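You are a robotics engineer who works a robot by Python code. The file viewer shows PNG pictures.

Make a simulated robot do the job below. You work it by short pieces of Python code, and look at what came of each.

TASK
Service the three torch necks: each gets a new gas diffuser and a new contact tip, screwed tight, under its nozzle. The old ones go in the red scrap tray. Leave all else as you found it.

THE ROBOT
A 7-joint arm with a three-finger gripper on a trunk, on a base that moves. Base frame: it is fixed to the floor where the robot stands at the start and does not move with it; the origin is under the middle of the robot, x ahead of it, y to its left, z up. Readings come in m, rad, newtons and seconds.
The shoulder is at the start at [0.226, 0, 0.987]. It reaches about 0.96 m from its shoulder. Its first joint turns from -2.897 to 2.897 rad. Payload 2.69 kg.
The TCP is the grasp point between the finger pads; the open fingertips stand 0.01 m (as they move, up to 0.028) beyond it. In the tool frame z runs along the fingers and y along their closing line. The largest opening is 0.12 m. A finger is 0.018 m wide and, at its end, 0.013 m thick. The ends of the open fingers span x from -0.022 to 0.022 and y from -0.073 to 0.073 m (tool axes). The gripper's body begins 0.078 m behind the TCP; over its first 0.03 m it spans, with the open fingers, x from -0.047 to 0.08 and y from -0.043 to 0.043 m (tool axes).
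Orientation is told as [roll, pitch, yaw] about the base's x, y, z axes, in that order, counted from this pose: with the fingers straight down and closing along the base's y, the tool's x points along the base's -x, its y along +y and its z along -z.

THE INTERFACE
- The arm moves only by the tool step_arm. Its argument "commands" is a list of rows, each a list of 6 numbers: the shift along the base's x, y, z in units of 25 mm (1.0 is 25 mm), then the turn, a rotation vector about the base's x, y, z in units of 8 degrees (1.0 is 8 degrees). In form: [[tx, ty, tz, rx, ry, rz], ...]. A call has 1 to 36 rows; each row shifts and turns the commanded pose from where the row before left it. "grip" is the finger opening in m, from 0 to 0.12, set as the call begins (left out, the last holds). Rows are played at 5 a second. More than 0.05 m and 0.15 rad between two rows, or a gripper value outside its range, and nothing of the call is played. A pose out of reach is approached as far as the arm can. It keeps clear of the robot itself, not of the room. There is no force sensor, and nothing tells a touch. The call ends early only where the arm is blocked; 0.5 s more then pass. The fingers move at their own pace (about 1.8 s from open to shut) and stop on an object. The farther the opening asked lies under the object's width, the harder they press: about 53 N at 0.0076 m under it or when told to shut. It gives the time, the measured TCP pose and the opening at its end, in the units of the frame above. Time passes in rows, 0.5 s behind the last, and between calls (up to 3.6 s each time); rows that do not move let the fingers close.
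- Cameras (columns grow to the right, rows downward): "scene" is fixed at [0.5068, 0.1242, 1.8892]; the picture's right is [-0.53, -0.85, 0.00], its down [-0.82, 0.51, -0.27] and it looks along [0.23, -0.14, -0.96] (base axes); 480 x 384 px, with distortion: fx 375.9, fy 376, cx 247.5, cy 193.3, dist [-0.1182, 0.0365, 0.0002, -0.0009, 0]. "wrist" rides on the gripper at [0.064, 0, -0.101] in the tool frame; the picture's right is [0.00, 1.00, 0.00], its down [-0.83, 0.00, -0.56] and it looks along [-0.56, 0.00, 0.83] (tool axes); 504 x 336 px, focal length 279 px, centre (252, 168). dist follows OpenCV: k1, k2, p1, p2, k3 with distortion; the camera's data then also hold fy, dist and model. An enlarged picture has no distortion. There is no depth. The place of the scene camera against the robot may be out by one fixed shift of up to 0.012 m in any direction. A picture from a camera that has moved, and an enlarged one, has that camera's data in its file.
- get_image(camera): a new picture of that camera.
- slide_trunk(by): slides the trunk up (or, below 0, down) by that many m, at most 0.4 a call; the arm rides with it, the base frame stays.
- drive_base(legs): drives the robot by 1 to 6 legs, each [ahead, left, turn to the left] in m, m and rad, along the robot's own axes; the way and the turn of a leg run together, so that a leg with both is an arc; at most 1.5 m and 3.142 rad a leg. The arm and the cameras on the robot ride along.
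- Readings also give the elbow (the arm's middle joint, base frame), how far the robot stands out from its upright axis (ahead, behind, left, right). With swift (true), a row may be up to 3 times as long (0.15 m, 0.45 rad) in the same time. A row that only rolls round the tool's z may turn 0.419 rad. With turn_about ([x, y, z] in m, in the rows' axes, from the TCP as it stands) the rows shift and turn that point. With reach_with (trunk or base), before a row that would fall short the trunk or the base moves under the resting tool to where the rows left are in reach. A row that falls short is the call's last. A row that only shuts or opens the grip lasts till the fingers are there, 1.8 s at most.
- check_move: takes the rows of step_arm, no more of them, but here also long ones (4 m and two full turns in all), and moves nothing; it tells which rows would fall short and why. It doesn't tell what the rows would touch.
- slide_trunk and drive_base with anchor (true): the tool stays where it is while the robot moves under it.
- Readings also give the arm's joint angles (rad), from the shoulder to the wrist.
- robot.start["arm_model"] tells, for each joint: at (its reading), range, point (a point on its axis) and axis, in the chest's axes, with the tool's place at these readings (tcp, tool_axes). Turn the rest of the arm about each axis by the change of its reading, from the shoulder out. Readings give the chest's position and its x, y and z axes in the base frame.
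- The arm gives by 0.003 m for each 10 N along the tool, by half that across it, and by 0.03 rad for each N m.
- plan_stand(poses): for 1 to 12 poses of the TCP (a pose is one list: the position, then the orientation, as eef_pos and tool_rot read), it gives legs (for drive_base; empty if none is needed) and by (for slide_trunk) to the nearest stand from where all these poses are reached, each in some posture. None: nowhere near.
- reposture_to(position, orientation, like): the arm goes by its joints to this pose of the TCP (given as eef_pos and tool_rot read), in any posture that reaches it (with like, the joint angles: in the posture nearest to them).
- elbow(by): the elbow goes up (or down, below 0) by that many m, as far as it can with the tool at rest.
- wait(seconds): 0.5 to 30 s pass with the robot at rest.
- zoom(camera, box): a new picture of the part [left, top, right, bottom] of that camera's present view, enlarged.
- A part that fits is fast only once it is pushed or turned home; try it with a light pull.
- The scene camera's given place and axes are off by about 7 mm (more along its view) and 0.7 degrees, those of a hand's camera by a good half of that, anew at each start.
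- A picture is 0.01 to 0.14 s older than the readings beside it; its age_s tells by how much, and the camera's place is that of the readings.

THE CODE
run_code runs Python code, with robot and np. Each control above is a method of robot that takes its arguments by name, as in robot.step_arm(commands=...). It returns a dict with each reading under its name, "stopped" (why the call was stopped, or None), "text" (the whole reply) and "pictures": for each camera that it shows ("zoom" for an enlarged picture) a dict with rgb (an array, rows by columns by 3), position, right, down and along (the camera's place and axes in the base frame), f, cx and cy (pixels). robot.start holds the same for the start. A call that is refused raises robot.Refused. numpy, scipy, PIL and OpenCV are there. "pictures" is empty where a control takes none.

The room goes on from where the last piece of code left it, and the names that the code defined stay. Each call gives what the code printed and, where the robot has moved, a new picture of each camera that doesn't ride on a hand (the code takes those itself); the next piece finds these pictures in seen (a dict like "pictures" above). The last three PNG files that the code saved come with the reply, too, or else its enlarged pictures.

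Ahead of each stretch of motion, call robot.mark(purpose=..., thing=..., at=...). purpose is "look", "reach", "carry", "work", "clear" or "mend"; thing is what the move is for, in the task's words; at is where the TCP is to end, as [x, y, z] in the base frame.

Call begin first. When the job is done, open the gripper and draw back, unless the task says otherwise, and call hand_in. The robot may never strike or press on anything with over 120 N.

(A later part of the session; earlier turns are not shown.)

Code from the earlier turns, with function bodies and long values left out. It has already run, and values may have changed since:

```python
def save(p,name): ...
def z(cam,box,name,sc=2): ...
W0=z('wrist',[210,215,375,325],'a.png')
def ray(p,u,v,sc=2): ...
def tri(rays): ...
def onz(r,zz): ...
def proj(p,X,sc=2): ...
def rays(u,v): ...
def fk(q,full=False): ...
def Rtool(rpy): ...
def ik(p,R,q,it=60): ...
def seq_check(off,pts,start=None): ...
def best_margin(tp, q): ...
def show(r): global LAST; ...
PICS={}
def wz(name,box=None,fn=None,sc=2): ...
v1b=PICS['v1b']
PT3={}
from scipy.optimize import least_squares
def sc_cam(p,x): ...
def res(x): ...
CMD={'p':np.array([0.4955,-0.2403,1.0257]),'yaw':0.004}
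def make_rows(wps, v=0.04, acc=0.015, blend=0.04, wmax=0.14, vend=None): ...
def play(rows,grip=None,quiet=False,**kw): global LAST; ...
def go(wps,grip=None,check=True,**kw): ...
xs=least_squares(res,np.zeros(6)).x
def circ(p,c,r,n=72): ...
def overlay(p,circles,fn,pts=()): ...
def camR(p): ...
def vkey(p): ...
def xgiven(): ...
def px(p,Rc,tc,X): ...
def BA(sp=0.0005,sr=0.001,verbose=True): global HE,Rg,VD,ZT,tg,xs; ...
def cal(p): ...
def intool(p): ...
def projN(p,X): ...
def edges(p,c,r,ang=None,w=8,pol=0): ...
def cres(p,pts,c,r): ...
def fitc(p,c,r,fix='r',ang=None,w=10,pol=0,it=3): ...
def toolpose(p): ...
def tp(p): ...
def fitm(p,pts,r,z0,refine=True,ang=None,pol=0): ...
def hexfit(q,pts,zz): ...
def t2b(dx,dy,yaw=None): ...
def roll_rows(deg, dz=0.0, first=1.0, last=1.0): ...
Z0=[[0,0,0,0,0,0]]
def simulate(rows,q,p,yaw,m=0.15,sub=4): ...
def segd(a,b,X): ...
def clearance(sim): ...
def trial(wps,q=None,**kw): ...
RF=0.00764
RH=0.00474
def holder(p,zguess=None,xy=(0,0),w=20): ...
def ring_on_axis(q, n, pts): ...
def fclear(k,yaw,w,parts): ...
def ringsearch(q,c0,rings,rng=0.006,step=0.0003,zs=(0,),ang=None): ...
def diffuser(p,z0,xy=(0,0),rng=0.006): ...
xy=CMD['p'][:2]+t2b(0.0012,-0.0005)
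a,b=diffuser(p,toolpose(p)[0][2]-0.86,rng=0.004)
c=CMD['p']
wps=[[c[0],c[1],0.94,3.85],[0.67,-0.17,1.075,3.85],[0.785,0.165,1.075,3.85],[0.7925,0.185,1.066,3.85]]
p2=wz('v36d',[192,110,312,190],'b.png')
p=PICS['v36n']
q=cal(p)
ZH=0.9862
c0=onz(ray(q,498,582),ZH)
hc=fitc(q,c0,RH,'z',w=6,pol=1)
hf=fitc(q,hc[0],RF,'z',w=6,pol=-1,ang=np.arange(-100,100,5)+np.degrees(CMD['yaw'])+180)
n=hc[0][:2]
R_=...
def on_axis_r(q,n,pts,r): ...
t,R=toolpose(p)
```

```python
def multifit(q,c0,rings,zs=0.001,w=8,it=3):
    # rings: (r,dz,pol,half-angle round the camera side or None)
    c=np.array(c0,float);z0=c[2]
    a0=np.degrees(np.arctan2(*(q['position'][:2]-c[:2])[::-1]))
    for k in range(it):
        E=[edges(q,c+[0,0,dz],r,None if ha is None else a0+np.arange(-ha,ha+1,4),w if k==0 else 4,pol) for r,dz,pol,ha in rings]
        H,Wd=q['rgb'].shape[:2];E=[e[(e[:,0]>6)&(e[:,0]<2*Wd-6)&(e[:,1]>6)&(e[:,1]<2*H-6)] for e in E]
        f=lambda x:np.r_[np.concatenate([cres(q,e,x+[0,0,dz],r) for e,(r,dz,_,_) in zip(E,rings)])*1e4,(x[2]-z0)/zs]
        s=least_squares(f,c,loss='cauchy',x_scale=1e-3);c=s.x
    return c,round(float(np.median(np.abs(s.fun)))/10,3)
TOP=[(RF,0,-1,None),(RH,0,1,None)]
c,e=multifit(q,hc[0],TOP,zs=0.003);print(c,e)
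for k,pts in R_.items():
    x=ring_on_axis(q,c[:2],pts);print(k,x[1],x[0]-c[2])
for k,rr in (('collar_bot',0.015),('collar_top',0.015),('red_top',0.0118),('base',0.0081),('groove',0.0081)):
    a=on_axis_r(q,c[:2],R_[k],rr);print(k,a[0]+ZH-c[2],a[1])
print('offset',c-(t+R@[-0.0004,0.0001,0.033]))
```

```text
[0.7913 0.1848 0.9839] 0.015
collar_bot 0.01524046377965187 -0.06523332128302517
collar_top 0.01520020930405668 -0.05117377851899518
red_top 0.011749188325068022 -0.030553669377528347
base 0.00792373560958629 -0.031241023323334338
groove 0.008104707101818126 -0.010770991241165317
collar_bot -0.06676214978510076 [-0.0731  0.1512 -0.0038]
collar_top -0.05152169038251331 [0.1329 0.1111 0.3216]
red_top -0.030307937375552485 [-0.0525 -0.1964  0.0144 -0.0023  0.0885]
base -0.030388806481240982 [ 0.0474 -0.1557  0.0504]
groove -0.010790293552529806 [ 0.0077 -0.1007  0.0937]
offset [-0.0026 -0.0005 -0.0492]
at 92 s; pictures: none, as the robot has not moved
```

```python
LOW=[(0.0151,-0.066,0,55),(0.0151,-0.0514,0,100),(0.01175,-0.0305,0,95),(0.0081,-0.0304,0,55)]
def neck_offset(p,part,n=None,rings=LOW,rng=0.004,fn=None):
    q=cal(p);t,R=toolpose(p);X=t+R@np.array(part)
    dzr=(p['eef_pos'][2]-t[2])/2
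    c0=np.r_[X[:2] if n is None else n,ZH-dzr]
    a0=np.degrees(np.arctan2(*(q['position'][:2]-c0[:2])[::-1]))
    c=ringsearch(q,c0,[(r,dz,pol) for r,dz,pol,_ in rings],rng=rng,ang=a0+np.arange(-60,61,4))
    c,e=multifit(q,c,rings,zs=0.0003,w=6)
    if fn:overlay(q,[(c+[0,0,dz],r) for r,dz,_,_ in rings],fn)
    return c-X,e
print('test',neck_offset(p,[-0.0004,0.0001,0.033]))
c=CMD['p']+[-0.0022,-0.0005,-0.0435]
robot.mark(purpose='carry',thing='new gas diffuser',at=list(c))
r=go([[c[0],c[1],1.05,3.85],[c[0],c[1],c[2],3.85]],v=0.014,acc=0.006,vend=0.003)
p=wz('v37n',[207,68,297,128]);print(tp(p))
print(neck_offset(p,[-0.0004,0.0001,0.033],fn='a.png'))
```

```text
test (array([-0.0024, -0.0004, -0.0484]), 0.064)
t 93.0 cmd [0.7903 0.1845 1.0225] 3.85 err mm [ 0.8 -1.7  0.4] rp [-0.003, 0.001] dyaw 0.004 grip 0.0212 q [-1.295, 1.909, 1.22, 1.829, 1.145, 1.801, -1.354]
(array([0.7915, 0.1834, 1.0223]), array([ 0.0006,  0.0022, -2.4287]))
(array([-0.0003,  0.0023, -0.0025]), 0.057)
at 93 s; pictures: scene, a.png
```

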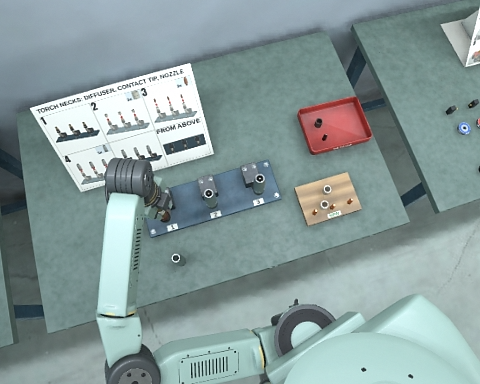

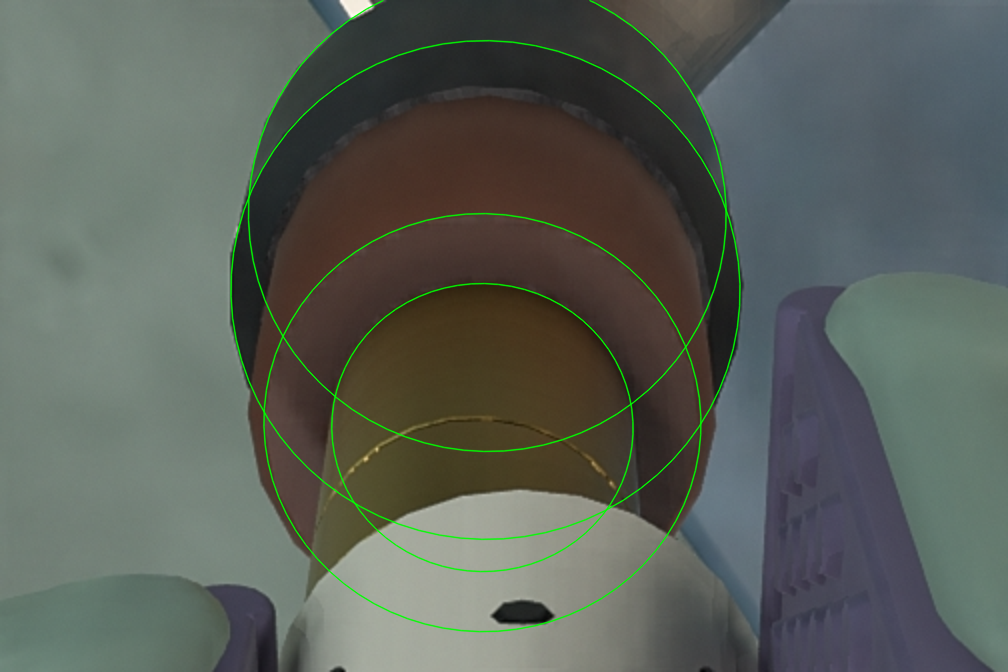

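```python
def nudge(dx,dy,dz=0.0):
    d=np.array([dx,dy,dz])/0.025
    return play([list(d*0.6)+[0,0,0],list(d*0.4)+[0,0,0]])
r=nudge(-0.0002,0.0019,-0.0005)
p=wz('v38n',[207,68,297,128]);print(tp(p))
print(neck_offset(p,[-0.0004,0.0001,0.033],fn='a.png'))
```

```text
t 93.6 cmd [0.7901 0.1864 1.022 ] 3.85 err mm [ 0.2 -2.   0.4] rp [-0.001, 0.001] dyaw 0.004 grip 0.0212 q [-1.299, 1.908, 1.218, 1.829, 1.145, 1.803, -1.349]
(array([0.7921, 0.1848, 1.0212]), array([-0.0003,  0.0015, -2.4303]))
(array([ 0.0002,  0.0004, -0.0026]), 0.058)
at 94 s; pictures: scene, a.png
```

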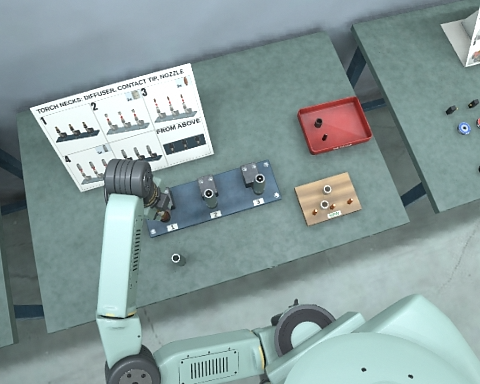

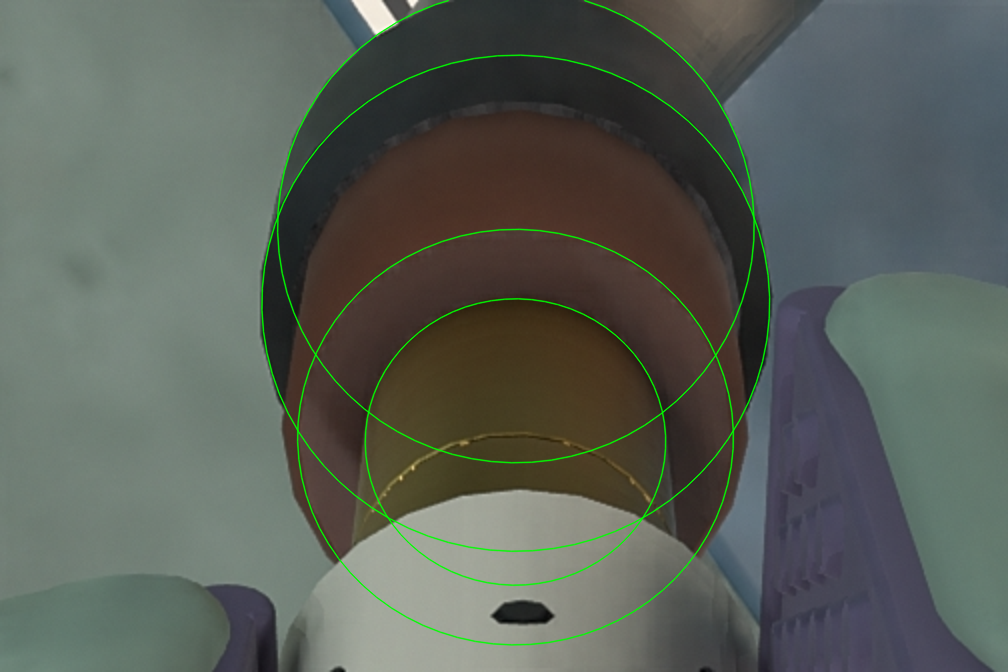

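```python
robot.mark(purpose='work',thing='new gas diffuser',at=[CMD['p'][0],CMD['p'][1],0.987])
r=play([[0.004,0.008,-0.08,0,0,0],[0,0,-0.1,0,0,0],[0,0,-0.14,0,0,0]])
p=wz('v39n',[192,90,312,170],'a.png');print(tp(p))
err=(r['eef_pos'][2]+tp(p)[0][2])/2-CMD['p'][2];print(err)
if err<0.002:
    r=go([[CMD['p'][0],CMD['p'][1],0.9865,3.85]],v=0.008,acc=0.004,vend=0.002)
    p=wz('v40n',[192,110,312,190],'b.png');print(tp(p))
    print(holder(p),diffuser(p,0.007,rng=0.002))
```

```text
t 94.6 cmd [0.7902 0.1866 1.014 ] 3.85 err mm [ 0.1 -0.6  6.2] rp [0.005, 0.006] dyaw 0.005 grip 0.0212 q [-1.306, 1.902, 1.22, 1.836, 1.152, 1.796, -1.347]
(array([0.7908, 0.1858, 1.0197]), array([ 0.0044,  0.0058, -2.4295]))
0.00595759392932016
at 95 s; pictures: scene, a.png
```

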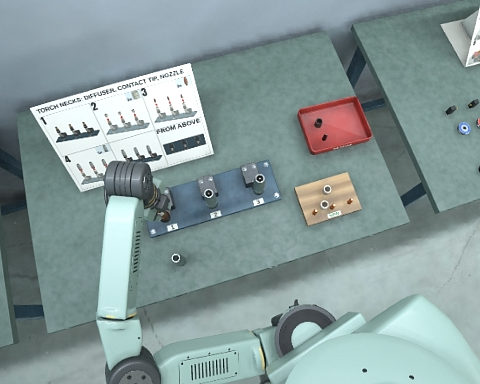

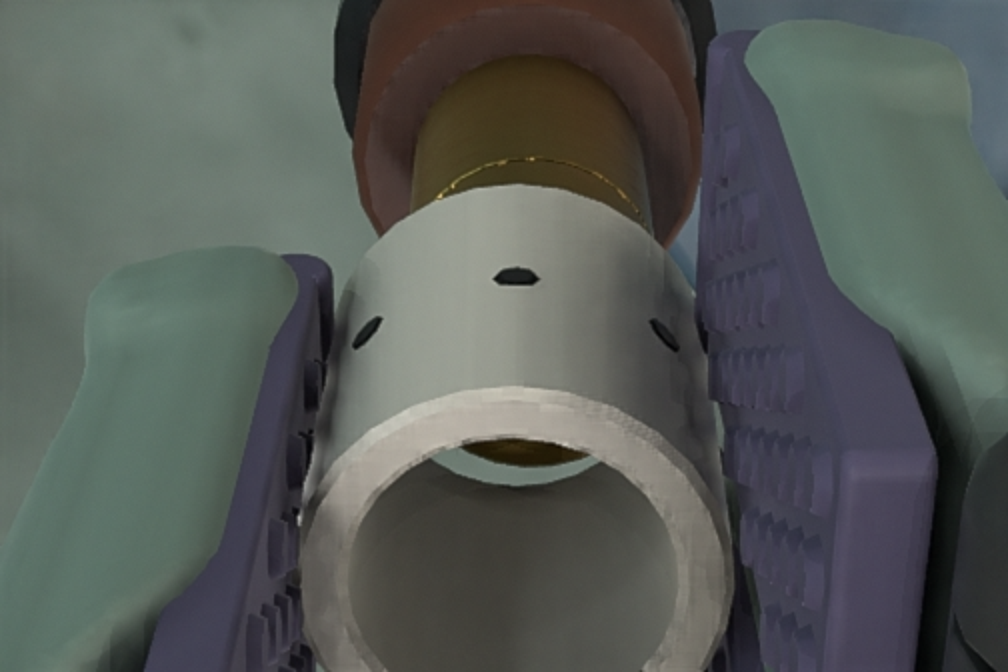

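```python
p=wz('v39m',[207,72,297,132]);print(neck_offset(p,[-0.0004,0.0001,0.033]))
p=PICS['v39n'];qt=intool(p)
print(diffuser(wz('v39d',[192,110,312,190]),0.007,rng=0.002))
def rim_offset(p,dpt,hpt,zb):
    qt=intool(p);a=onz(ray(qt,*dpt),zb-0.0005);b=onz(ray(qt,*hpt),zb)
    return a,b
print(rim_offset(p,(515,487),(527,466),0.033), t2b(0.001,0.0007))
```

```text
(array([ 0.0007, -0.0008, -0.0008]), 0.06)
((array([-0.0006, -0.0001,  0.007 ]), np.float64(0.008822036870350774), 0.059), (array([-0.0001, -0.    ,  0.007 ]), np.float64(0.011216163990193725), 0.066))
(array([-0.0089,  0.0001,  0.0325]), array([-0.0077,  0.0009,  0.033 ])) [0.0012 0.0001]
at 95 s; pictures: 217_zoom.png, 218_zoom.png
```

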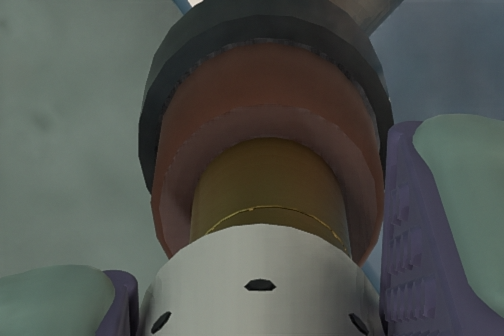

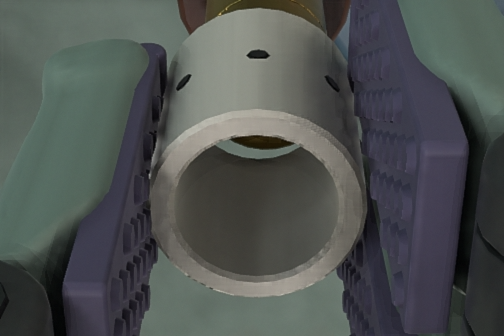

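```python
robot.mark(purpose='mend',thing='new gas diffuser',at=[CMD['p'][0]+0.0009,CMD['p'][1]-0.0005,1.0175])
r=play([[0,0,0.15,0,0,0],[0.036,-0.02,0,0,0,0],[0,0,0,0,0,0]])
p=wz('v41n',[192,90,312,170],'a.png');print(tp(p))
p=wz('v41m',[207,72,297,132]);print(neck_offset(p,[-0.0005,0.0,0.033]))
```

```text
t 95.3 cmd [0.7911 0.1861 1.0177] 3.85 err mm [-0.3  0.2  2.8] rp [-0.001, -0.002] dyaw 0.003 grip 0.0212 q [-1.3, 1.904, 1.222, 1.829, 1.148, 1.801, -1.344]
(array([0.7912, 0.1866, 1.0195]), array([ 0.0011,  0.0008, -2.4294]))
(array([ 0.0003, -0.0012, -0.0009]), 0.061)
at 95 s; pictures: scene, a.png
```

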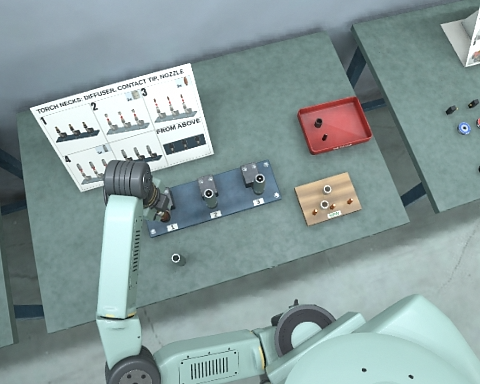

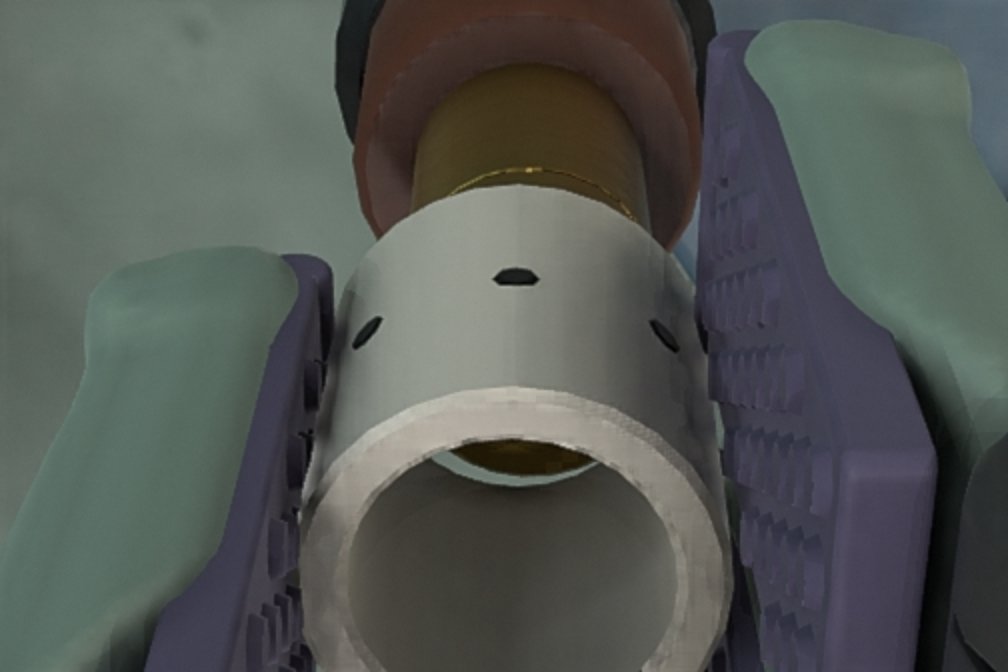

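```python
d=t2b(0.0,0.0011)
r=play([[d[0]/0.025,d[1]/0.025,0,0,0,0],[0,0,0,0,0,0]])
p=wz('v42n',[192,90,312,170],'a.png');print(tp(p))
p=wz('v42m',[207,72,297,132]);print(neck_offset(p,[-0.0005,0.0,0.033]))
```

```text
t 95.9 cmd [0.7918 0.1853 1.0177] 3.85 err mm [-0.7  0.8  2.8] rp [-0.001, -0.002] dyaw 0.003 grip 0.0212 q [-1.299, 1.906, 1.223, 1.829, 1.148, 1.801, -1.346]
(array([0.7916, 0.1864, 1.0195]), array([-0.0001,  0.0016, -2.4289]))
(array([-0.0001, -0.0011, -0.0009]), 0.061)
at 96 s; pictures: scene, a.png
```

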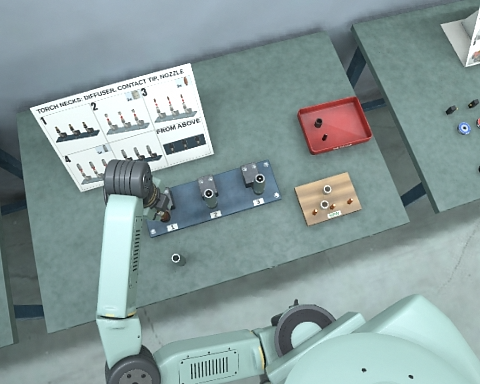

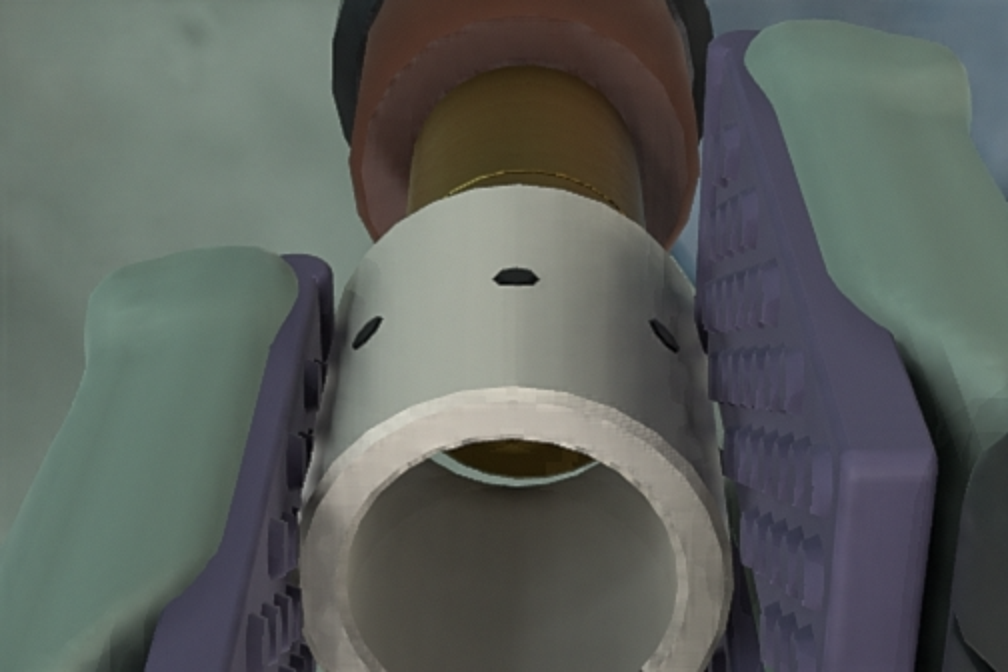

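```python
r=play([[-0.008,-0.008,-0.02,0,0,-0.9],[0,0,0,0,0,-0.9]])
p=wz('v43n',[192,90,312,170],'a.png');print(tp(p))
p=wz('v43m',[207,72,297,132]);print(neck_offset(p,[-0.0005,0.0,0.033]))
```

```text
t 96.8 cmd [0.7916 0.1851 1.0172] 3.599 err mm [0.2 1.2 0.6] rp [-0.003, -0.002] dyaw -0.0 grip 0.0212 q [-1.286, 1.871, 1.206, 1.833, 1.175, 1.829, -1.105]
(array([0.7915, 0.1854, 1.017 ]), array([ 0.0001, -0.0019, -2.6863]))
(array([-0.0006, -0.0001,  0.0023]), 0.068)
at 97 s; pictures: scene, a.png
```

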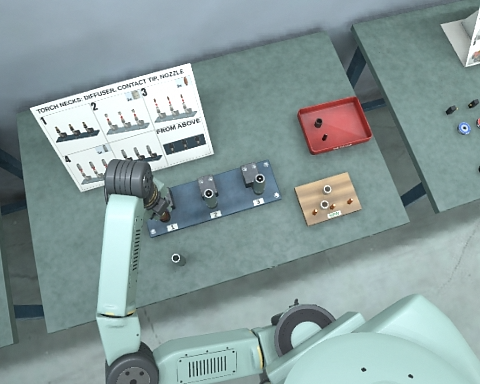

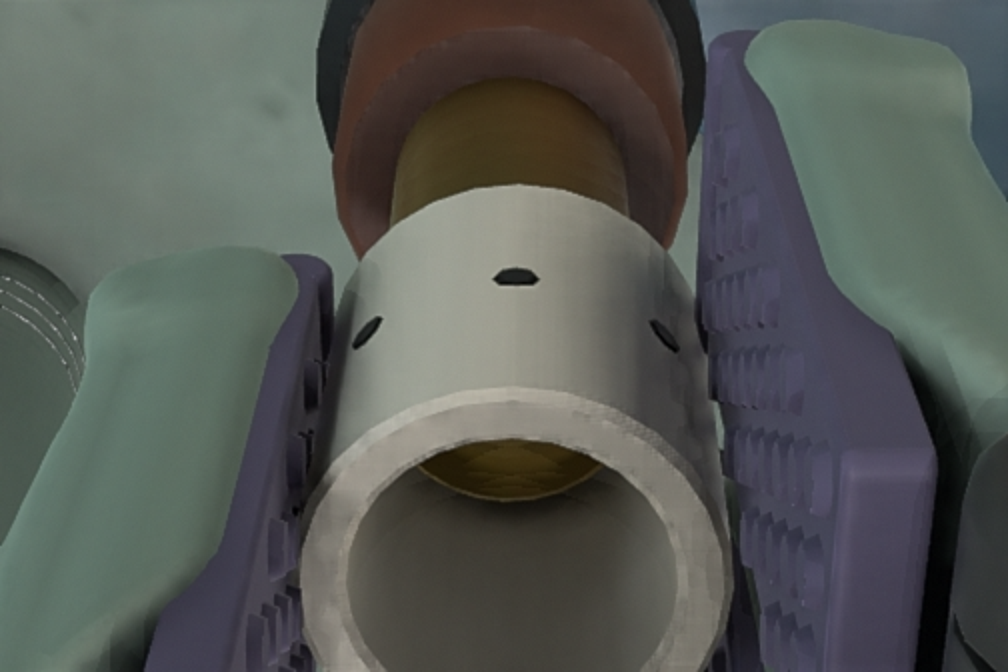

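```python
robot.mark(purpose='work',thing='new gas diffuser',at=[CMD['p'][0],CMD['p'][1],0.986])
r=go([[CMD['p'][0],CMD['p'][1],0.986,CMD['yaw']]],v=0.008,acc=0.004,vend=0.002)
p=wz('v44n',[192,110,312,190],'a.png');print(tp(p))
def holder2(p,z0,rng=0.004):
    qt=intool(p);c=ringsearch(qt,np.array([0,0,z0]),[(RF,0,-1),(RH,0,1)],rng=rng)
    return multifit(qt,c,TOP,zs=0.003)
print(holder2(p,toolpose(p)[0][2]-ZH),diffuser(p,0.007,rng=0.002))
```

```text
t 98.2 cmd [0.7916 0.1851 0.986 ] 3.599 err mm [-0.6  0.5  5.4] rp [-0.003, 0.0] dyaw 0.002 grip 0.0212 q [-1.297, 1.838, 1.244, 1.88, 1.211, 1.789, -1.119]
(array([0.7913, 0.1855, 0.9904]), array([-0.0025,  0.0008, -2.6849]))
(array([-0.0008,  0.0001,  0.0039]), 0.079) ((array([-0.0005, -0.    ,  0.007 ]), np.float64(0.008965564187729222), 0.026), (array([-0.0002,  0.    ,  0.007 ]), np.float64(0.011279159907853236), 0.034))
at 98 s; pictures: scene, a.png
```

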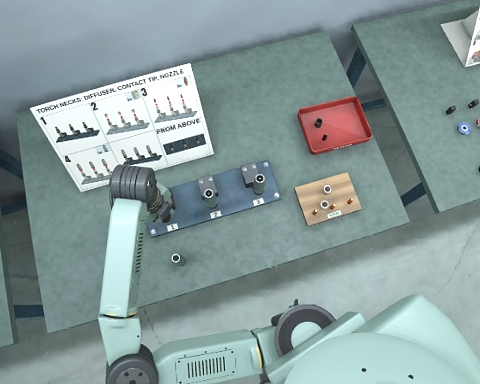

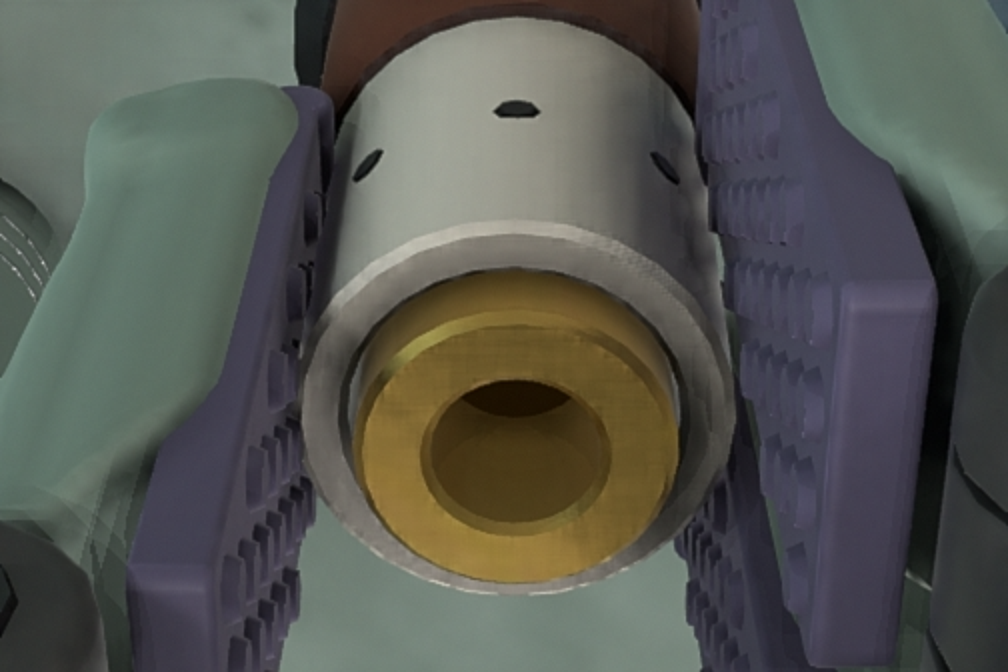

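```python
robot.mark(purpose='clear',thing='new gas diffuser',at=[CMD['p'][0],CMD['p'][1],0.99])
r=play([[0,0,0.14,0,0,0],[0,0,0,0,0,0]],grip=0.034)
p=wz('v45n',[192,105,312,185],'a.png');print(tp(p))
def seat(p):
    h,e=holder2(p,toolpose(p)[0][2]-ZH);qt=intool(p)
    a0=np.arange(-70,71,4)
    out=[]
    for dz in np.arange(0.002,0.0065,0.0005):
        c=ringsearch(qt,h+[0,0,dz],[(0.0088,0,0),(0.0109,0,0)],rng=0.0009,step=0.0001,ang=np.arange(-120,121,4))
        out.append((round(dz*1000,1),np.round((c-h)[:2]*1000,1)))
    return h,e,out
print(seat(p));print(seat(PICS['v28n']))
```

```text
t 99.1 cmd [0.7916 0.1851 0.9895] 3.599 err mm [-0.1  0.7  1.3] rp [-0.005, 0.0] dyaw 0.002 grip 0.0346 q [-1.295, 1.84, 1.244, 1.878, 1.21, 1.789, -1.121]
(array([0.7917, 0.1848, 0.9909]), array([-0.0038, -0.0009, -2.684 ]))
(array([-0.0011, -0.0009,  0.004 ]), 0.052, [(np.float64(2.0), array([0.9, 0.5])), (np.float64(2.5), array([0.7, 0.5])), (np.float64(3.0), array([0.5, 0. ])), (np.float64(3.5), array([0.2, 0.1])), (np.float64(4.0), array([-0.1,  0.1])), (np.float64(4.5), array([-0.3,  0.1])), (np.float64(5.0), array([-0.6,  0.1])), (np.float64(5.5), array([-0.8,  0.1])), (np.float64(6.0), array([-0.9,  0.1]))])
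(array([0.0007, 0.001 , 0.0035]), 0.001, [(np.float64(2.0), array([-0.9,  0.9])), (np.float64(2.5), array([ 0.9, -0.2])), (np.float64(3.0), array([ 0.9, -0.3])), (np.float64(3.5), array([ 0.6, -0.3])), (np.float64(4.0), array([ 0.4, -0.3])), (np.float64(4.5), array([ 0.1, -0.4])), (np.float64(5.0), array([-0.2, -0.5])), (np.float64(5.5), array([-0.4, -0.6])), (np.float64(6.0), array([-0.7, -0.6]))])
at 99 s; pictures: scene, a.png
```

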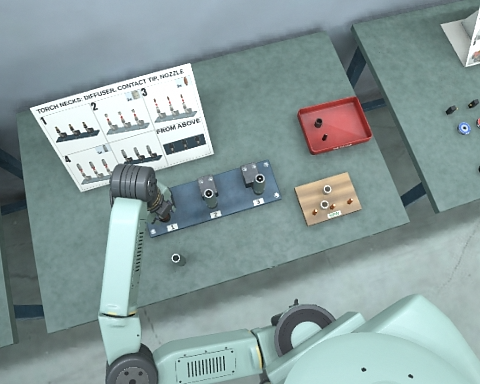

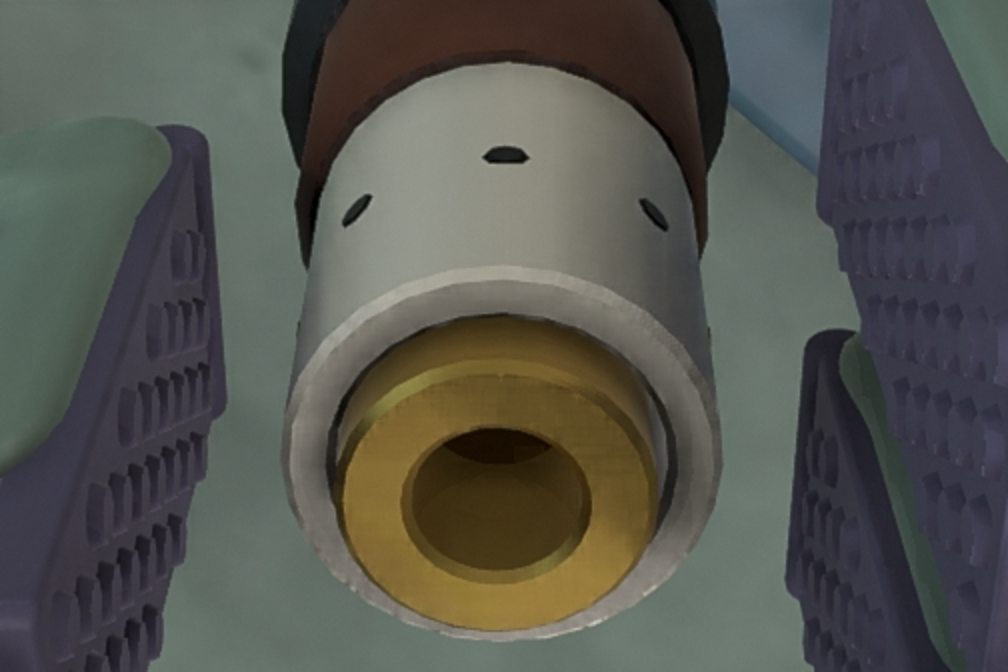

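```python
S6=z('scene',[305,190,357,224],'a.png')
q=cal(v1b)
for k,pts in {'tA':[(191,207),(221,193),(249,213)],'tB':[(454,266),(486,257),(512,277)],'tC':[(704,327),(738,318),(765,343)]}.items():
    print(k,hexfit(q,pts,0.8345))
q=cal(W0)
for k,pts in {'tA':[(241,216),(274,210),(297,225)],'tB':[(489,261),(521,254),(543,268)],'tC':[(726,303),(759,297),(779,311)]}.items():
    print(k,hexfit(q,pts,0.8345))
qs=sc_cam(S6,xs);print([(k,proj(qs,PT3[k])) for k in('tA','tB','tC')])
```

```text
tA (array([ 0.5773, -0.2899]), np.float64(0.00685316857798277), np.float64(0.9385800200238379), np.float64(0.06))
tB (array([ 0.5912, -0.2368]), np.float64(0.007092811164709135), np.float64(0.8486662717507392), np.float64(0.0102))
tC (array([ 0.6063, -0.1836]), np.float64(0.008058791525141993), np.float64(0.7898553908186334), np.float64(0.2372))
tA (array([ 0.5771, -0.2903]), np.float64(0.007017071759954697), np.float64(0.8105006746790708), np.float64(0.0175))
tB (array([ 0.591 , -0.2367]), np.float64(0.006972225563177243), np.float64(0.8573600463190332), np.float64(0.0044))
tC (array([ 0.6051, -0.1836]), np.float64(0.007154079177421585), np.float64(0.827097535958047), np.float64(0.0032))
[('tA', array([862.4713, 245.582 ])), ('tB', array([534.0869, 345.8768])), ('tC', array([203.5595, 446.8483]))]
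at 99 s; pictures: a.png
```

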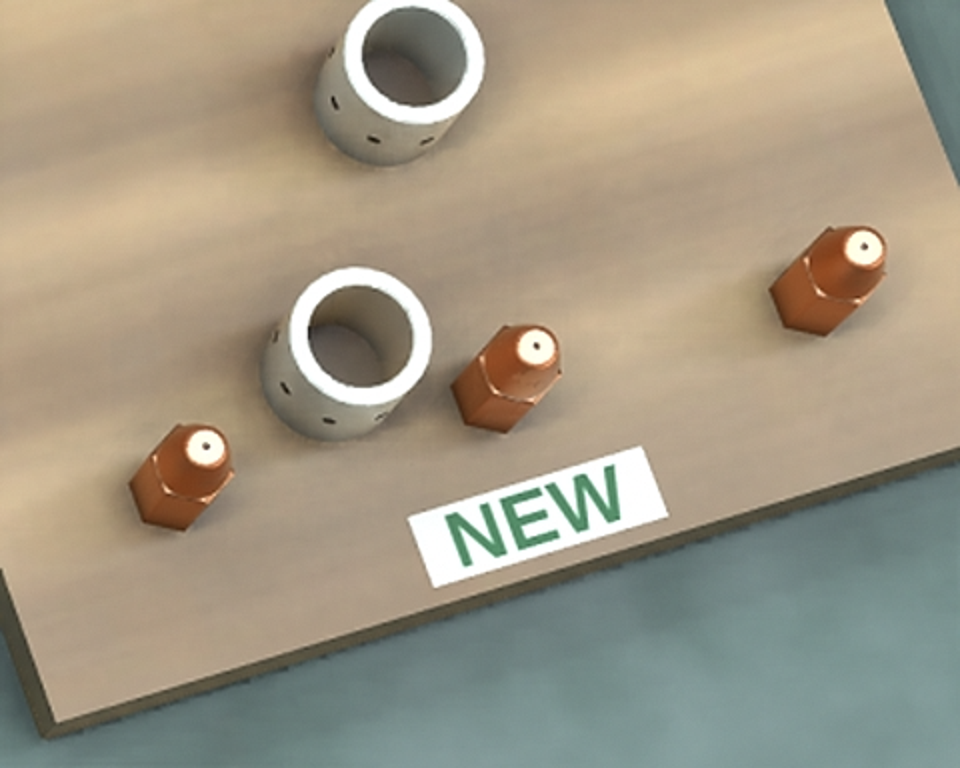

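```python
tA=PT3['tA'];c=CMD['p']
robot.mark(purpose='reach',thing='new contact tip',at=[tA[0],tA[1],0.902])
wps=[[c[0],c[1],1.072,3.6],[0.665,-0.10,1.072,3.8],[tA[0],tA[1],0.96,3.945],[tA[0],tA[1],0.902,3.945]]
sim=trial(wps,blend=[0.035,0.06,0.04])
r=go(wps,blend=[0.035,0.06,0.04],vend=0.005)
p=wz('v46n',[207,90,297,150],'a.png');print(tp(p))
wz('v46',None,'b.png')
```

```text
19 [-0.09  1.96  1.48  2.13  1.19  1.44 -2.83] elbow [0.705 0.046 1.171] clear (np.float64(0.153), 3, 3, array([ 0.577, -0.29 ,  0.902]))
t 103.4 cmd [ 0.5771 -0.2903  0.902 ] 3.945 err mm [0.7 0.6 3.1] rp [-0.005, 0.002] dyaw -0.004 grip 0.0346 q [-0.082, 1.901, 1.44, 2.122, 1.22, 1.51, -2.847]
(array([ 0.5775, -0.2892,  0.9051]), array([-0.0015,  0.0012, -2.3435]))
at 103 s; pictures: scene, a.png, b.png
```

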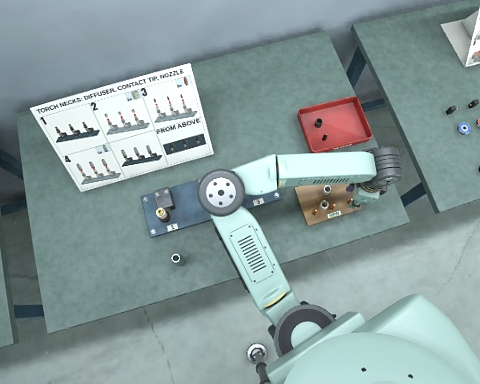

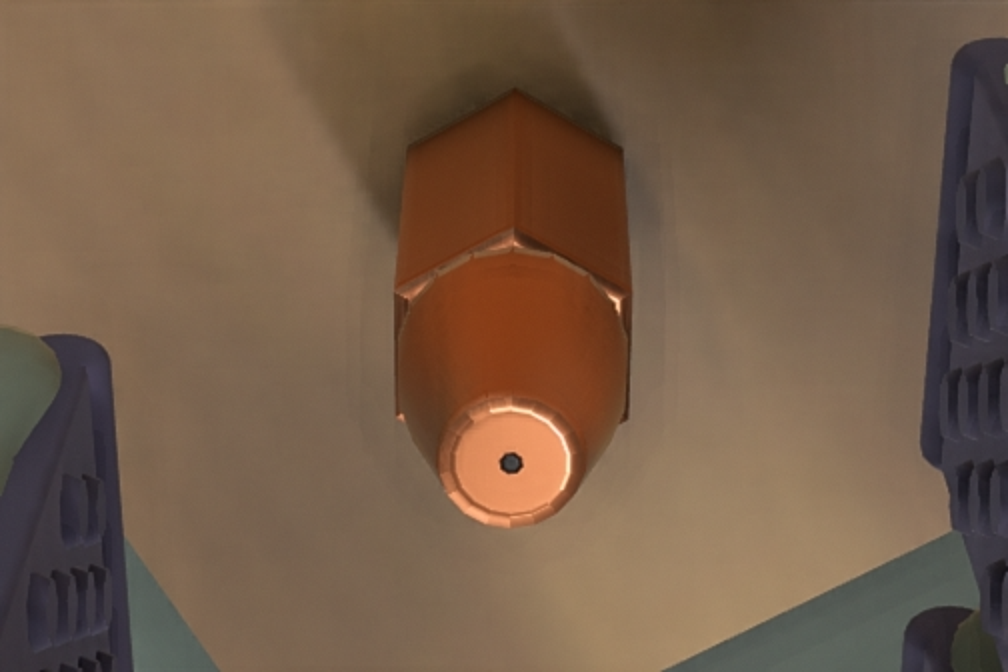

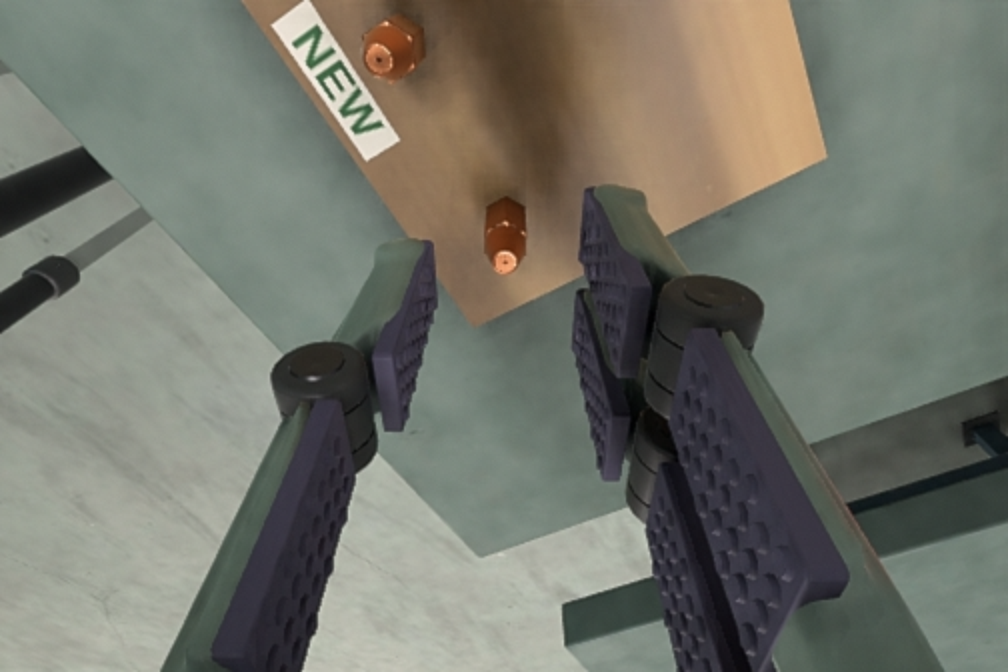

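```python
def tipfit(p,corners,top,z0,L=0.032,tilt=False):
    qt=intool(p)
    def f(x):
        a=x[3]+np.array([-1,0,1])*np.pi/3
        X=np.stack([x[0]+0.0069*np.cos(a),x[1]+0.0069*np.sin(a),np.full(3,x[2])],1)
        o=[(projN(qt,X)[i]-c) for i,c in enumerate(corners) if c is not None]
        o.append(projN(qt,[x[0],x[1],x[2]-L])[0]-top)
        return np.r_[np.concatenate(o)/1.5,(x[2]-z0)/0.001]
    s=least_squares(f,[0,0,z0,0],x_scale=[1e-3,1e-3,1e-3,0.1]);return s.x,np.round(s.fun,1)
p=PICS['v46n'];x,e=tipfit(p,[(406,148),(516,87),(624,149)],(511,463),0.9051-0.8343);print(x,e)
xy=CMD['p'][:2]+t2b(x[0],x[1]-0.0003)
zt=CMD['p'][2]-(x[2]-0.0305)
robot.mark(purpose='reach',thing='new contact tip',at=[xy[0],xy[1],zt])
r=go([[xy[0],xy[1],0.89,3.945],[xy[0],xy[1],zt+0.001,3.945]],grip=0.024,v=0.012,acc=0.006,vend=0.003)
p=wz('v47n',[192,110,312,190],'a.png');print(tp(p))
```

```text
[-0.0024 -0.0002  0.0708  0.0091] [-0.2 -0.8 -0.5  0.2 -0.8  0.4  1.3  0.2  0. ]
t 104.7 cmd [ 0.5751 -0.2918  0.8627] 3.945 err mm [ 0.1 -0.1  1.9] rp [-0.003, 0.002] dyaw -0.004 grip 0.0243 q [-0.063, 1.866, 1.531, 2.15, 1.3, 1.447, -2.873]
(array([ 0.5755, -0.2923,  0.8648]), array([-0.0005,  0.0007, -2.3421]))
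at 105 s; pictures: scene, a.png
```

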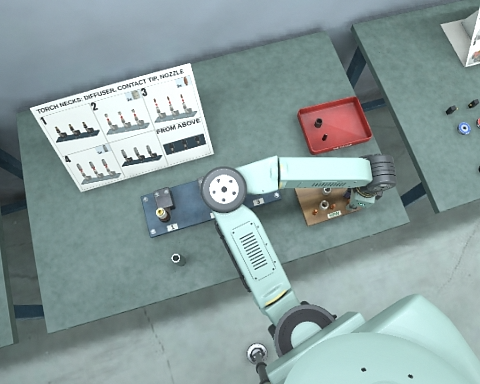

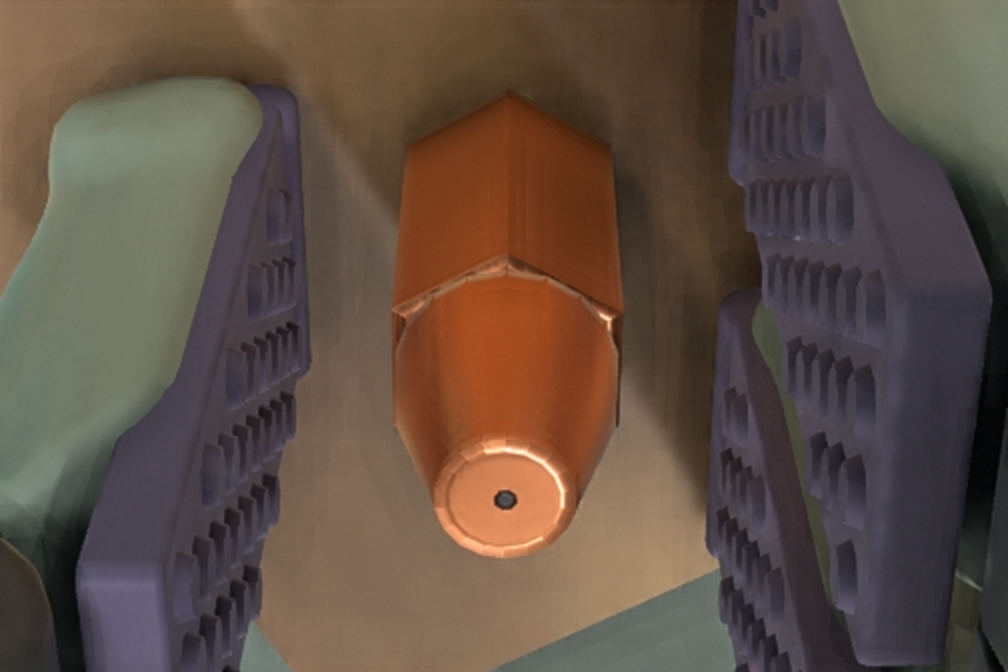

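```python
p=PICS['v47n'];x,e=tipfit(p,[(407,146),(510,90),(612,148)],(505,499),0.0305);print(x,e)
d=t2b(x[0]+0.0002,x[1]-0.0003)/0.025
robot.mark(purpose='reach',thing='new contact tip',at=list(CMD['p']))
r=play([[d[0],d[1],0,0,0,0]]+Z0*2,grip=0.0)
p=wz('v48n',[192,110,312,190],'a.png');print(tp(p))
robot.mark(purpose='carry',thing='new contact tip',at=[CMD['p'][0],CMD['p'][1],0.89])
r=go([[CMD['p'][0],CMD['p'][1],0.886,3.945]],v=0.012,acc=0.005)
p=wz('v49n',[192,110,312,190],'b.png');print(tp(p))
```

```text
[ 0.0002 -0.0003  0.0308  0.0127] [-0.2 -1.1 -0.2  0.9 -0.8 -0.3  1.   0.4  0.3]
t 106.3 cmd [ 0.5749 -0.291   0.8627] 3.945 err mm [ 0.2 -1.   0.7] rp [-0.003, 0.0] dyaw -0.004 grip 0.0117 q [-0.063, 1.864, 1.532, 2.15, 1.3, 1.445, -2.873]
(array([ 0.5765, -0.292 ,  0.8629]), array([-0.002 ,  0.0012, -2.3401]))
t 107.6 cmd [ 0.5749 -0.291   0.886 ] 3.945 err mm [ 0.2 -0.1  0.3] rp [-0.003, 0.002] dyaw -0.004 grip 0.0117 q [-0.075, 1.892, 1.482, 2.14, 1.251, 1.473, -2.861]
(array([ 0.5756, -0.2896,  0.887 ]), array([-0.0021,  0.0018, -2.3407]))
at 108 s; pictures: scene, a.png, b.png
```

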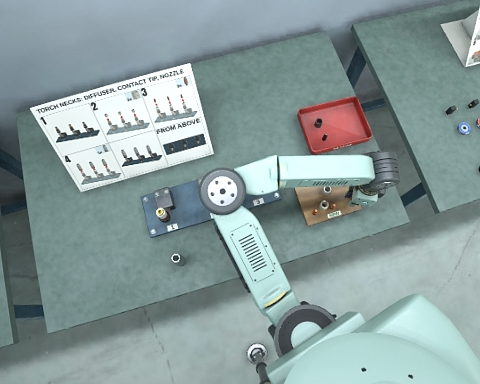

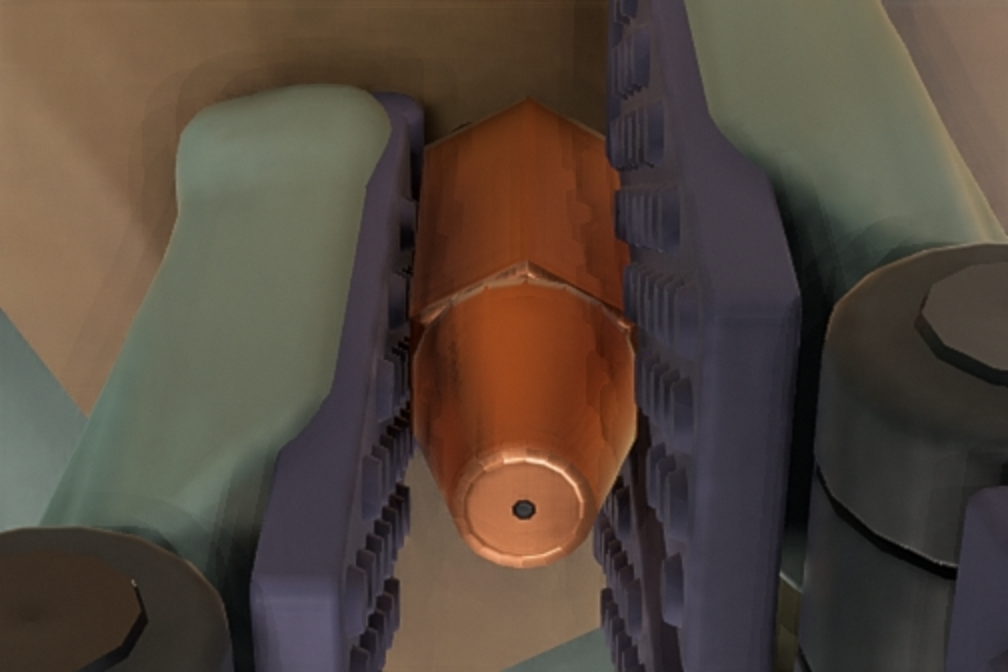

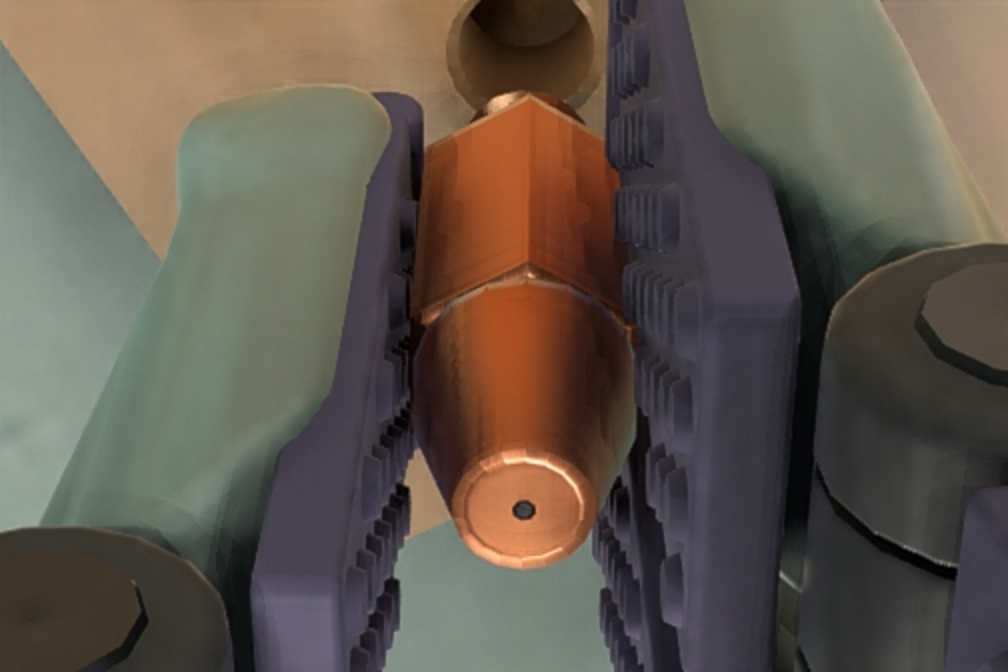

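```python
p=PICS['v49n'];TIP,e=tipfit(p,[(425,150),(529,93),None],(523,510),0.0295);print(TIP,e)
c=CMD['p']
wps=[[c[0],c[1],0.95,3.945],[0.66,-0.14,1.08,4.3],[0.7915,0.1855,1.08,5.3],[0.7915,0.1855,1.034,5.3]]
sim=trial(wps,blend=[0.04,0.06,0.03]);print([round(s_[0][6],2) for s_ in sim])
robot.mark(purpose='carry',thing='new contact tip',at=[0.7915,0.1855,1.034])
r=go(wps,blend=[0.04,0.06,0.03],vend=0.004)
p=wz('v50n',[207,78,297,138],'a.png');print(tp(p))
wz('v50d',[192,110,312,190],'b.png')
```

```text
[0.0006 0.0006 0.0295 0.0321] [-1.6 -1.7 -0.6  1.9  1.8 -0.2 -0. ]
19 [-1.3   1.94  1.22  1.81  1.12  1.8  -2.78] elbow [0.49  0.361 1.173] clear (np.float64(0.14), 3, 3, array([ 0.575, -0.291,  0.9  ]))
[np.float64(-2.85), np.float64(-2.84), np.float64(-2.83), np.float64(-2.83), np.float64(-2.82), np.float64(-2.81), np.float64(-2.81), np.float64(-2.8), np.float64(-2.81), np.float64(-2.82), np.float64(-2.81), np.float64(-2.8), np.float64(-2.78), np.float64(-2.77), np.float64(-2.76), np.float64(-2.75), np.float64(-2.76), np.float64(-2.77), np.float64(-2.78)]
t 111.9 cmd [0.7915 0.1855 1.034 ] 5.3 err mm [0.4 0.9 1.1] rp [0.0, 0.003] dyaw -0.003 grip 0.0117 q [-1.307, 1.96, 1.229, 1.803, 1.105, 1.791, -2.765]
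(array([0.7912, 0.1872, 1.0375]), array([ 0.003 ,  0.0027, -0.9869]))
at 112 s; pictures: scene, a.png, b.png
```

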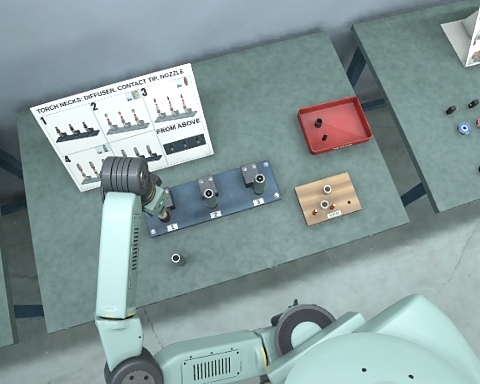

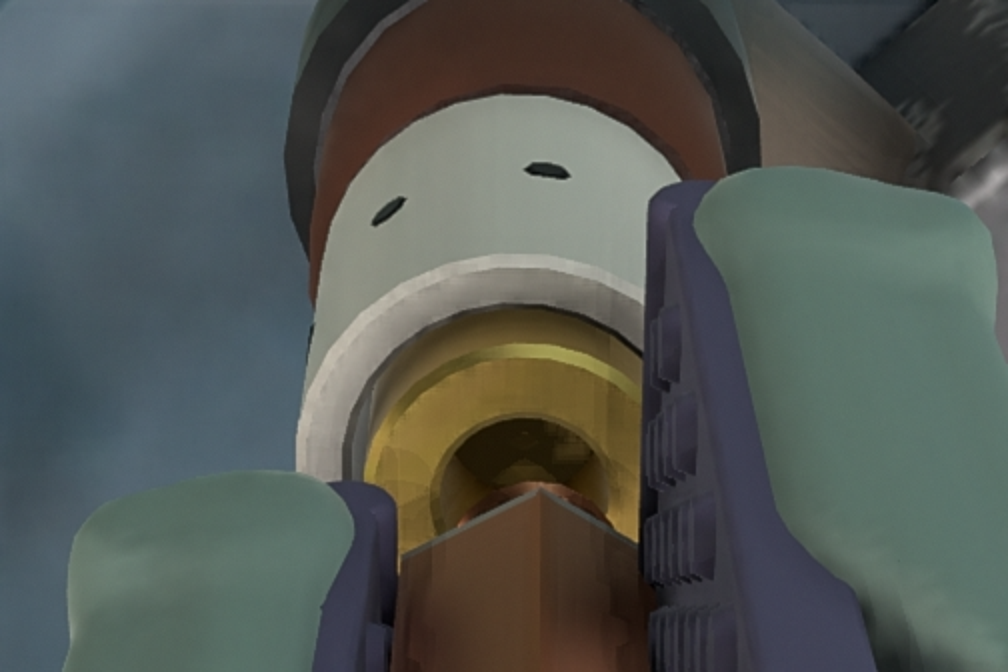

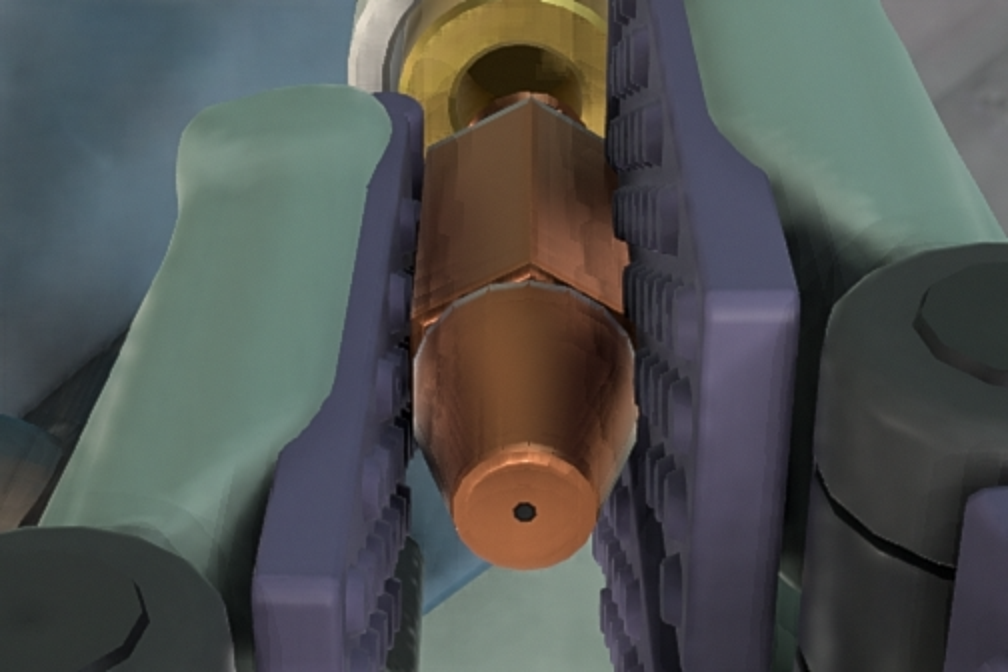

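```python
p=PICS['v50d']
for z0 in (0.029,0.030,0.031):print(tipfit(p,[(425,150),(532,94),None],(525,512),z0))
def hole_in_tool(p,rng=0.004,fn=None,z0=None,zs=0.0008):
    q=cal(p);t,R=toolpose(p)
    zt=np.mean([t[2],p['eef_pos'][2]]) if z0 is None else z0
    c0=np.r_[t[:2],ZH-(zt-t[2])]
    a0=np.degrees(np.arctan2(*(q['position'][:2]-c0[:2])[::-1]))
    c=ringsearch(q,c0,[(RF,0,0),(RH,0,1),(0.0151,-0.0514,0)],rng=rng,step=0.0002,ang=a0+np.arange(-45,46,3))
    rings=[(RF,0,0,50),(RH,0,1,75),(0.0151,-0.0514,0,100)]
    c,e=multifit(q,c,rings,zs=zs/3,w=5)
    if fn:overlay(q,[(c+[0,0,dz],r) for r,dz,_,_ in rings],fn)
    return R.T@(c-t),e,c
print(hole_in_tool(PICS['v50n'],fn='a.png'))
```

```text
(array([0.0007, 0.0006, 0.029 , 0.0408]), array([-0.6, -1.8, -1.1,  1.7,  1.4,  0.1,  0. ]))
(array([0.0006, 0.0006, 0.0292, 0.0419]), array([-0.5, -1.7, -1.1,  1.9,  1.3, -0.2, -0.8]))
(array([0.0005, 0.0006, 0.0294, 0.043 ]), array([-0.4, -1.6, -1.1,  2.1,  1.2, -0.5, -1.6]))
(array([-0.0024,  0.0005,  0.0495]), 0.059, array([0.7929, 0.1857, 0.9881]))
at 112 s; pictures: a.png
```

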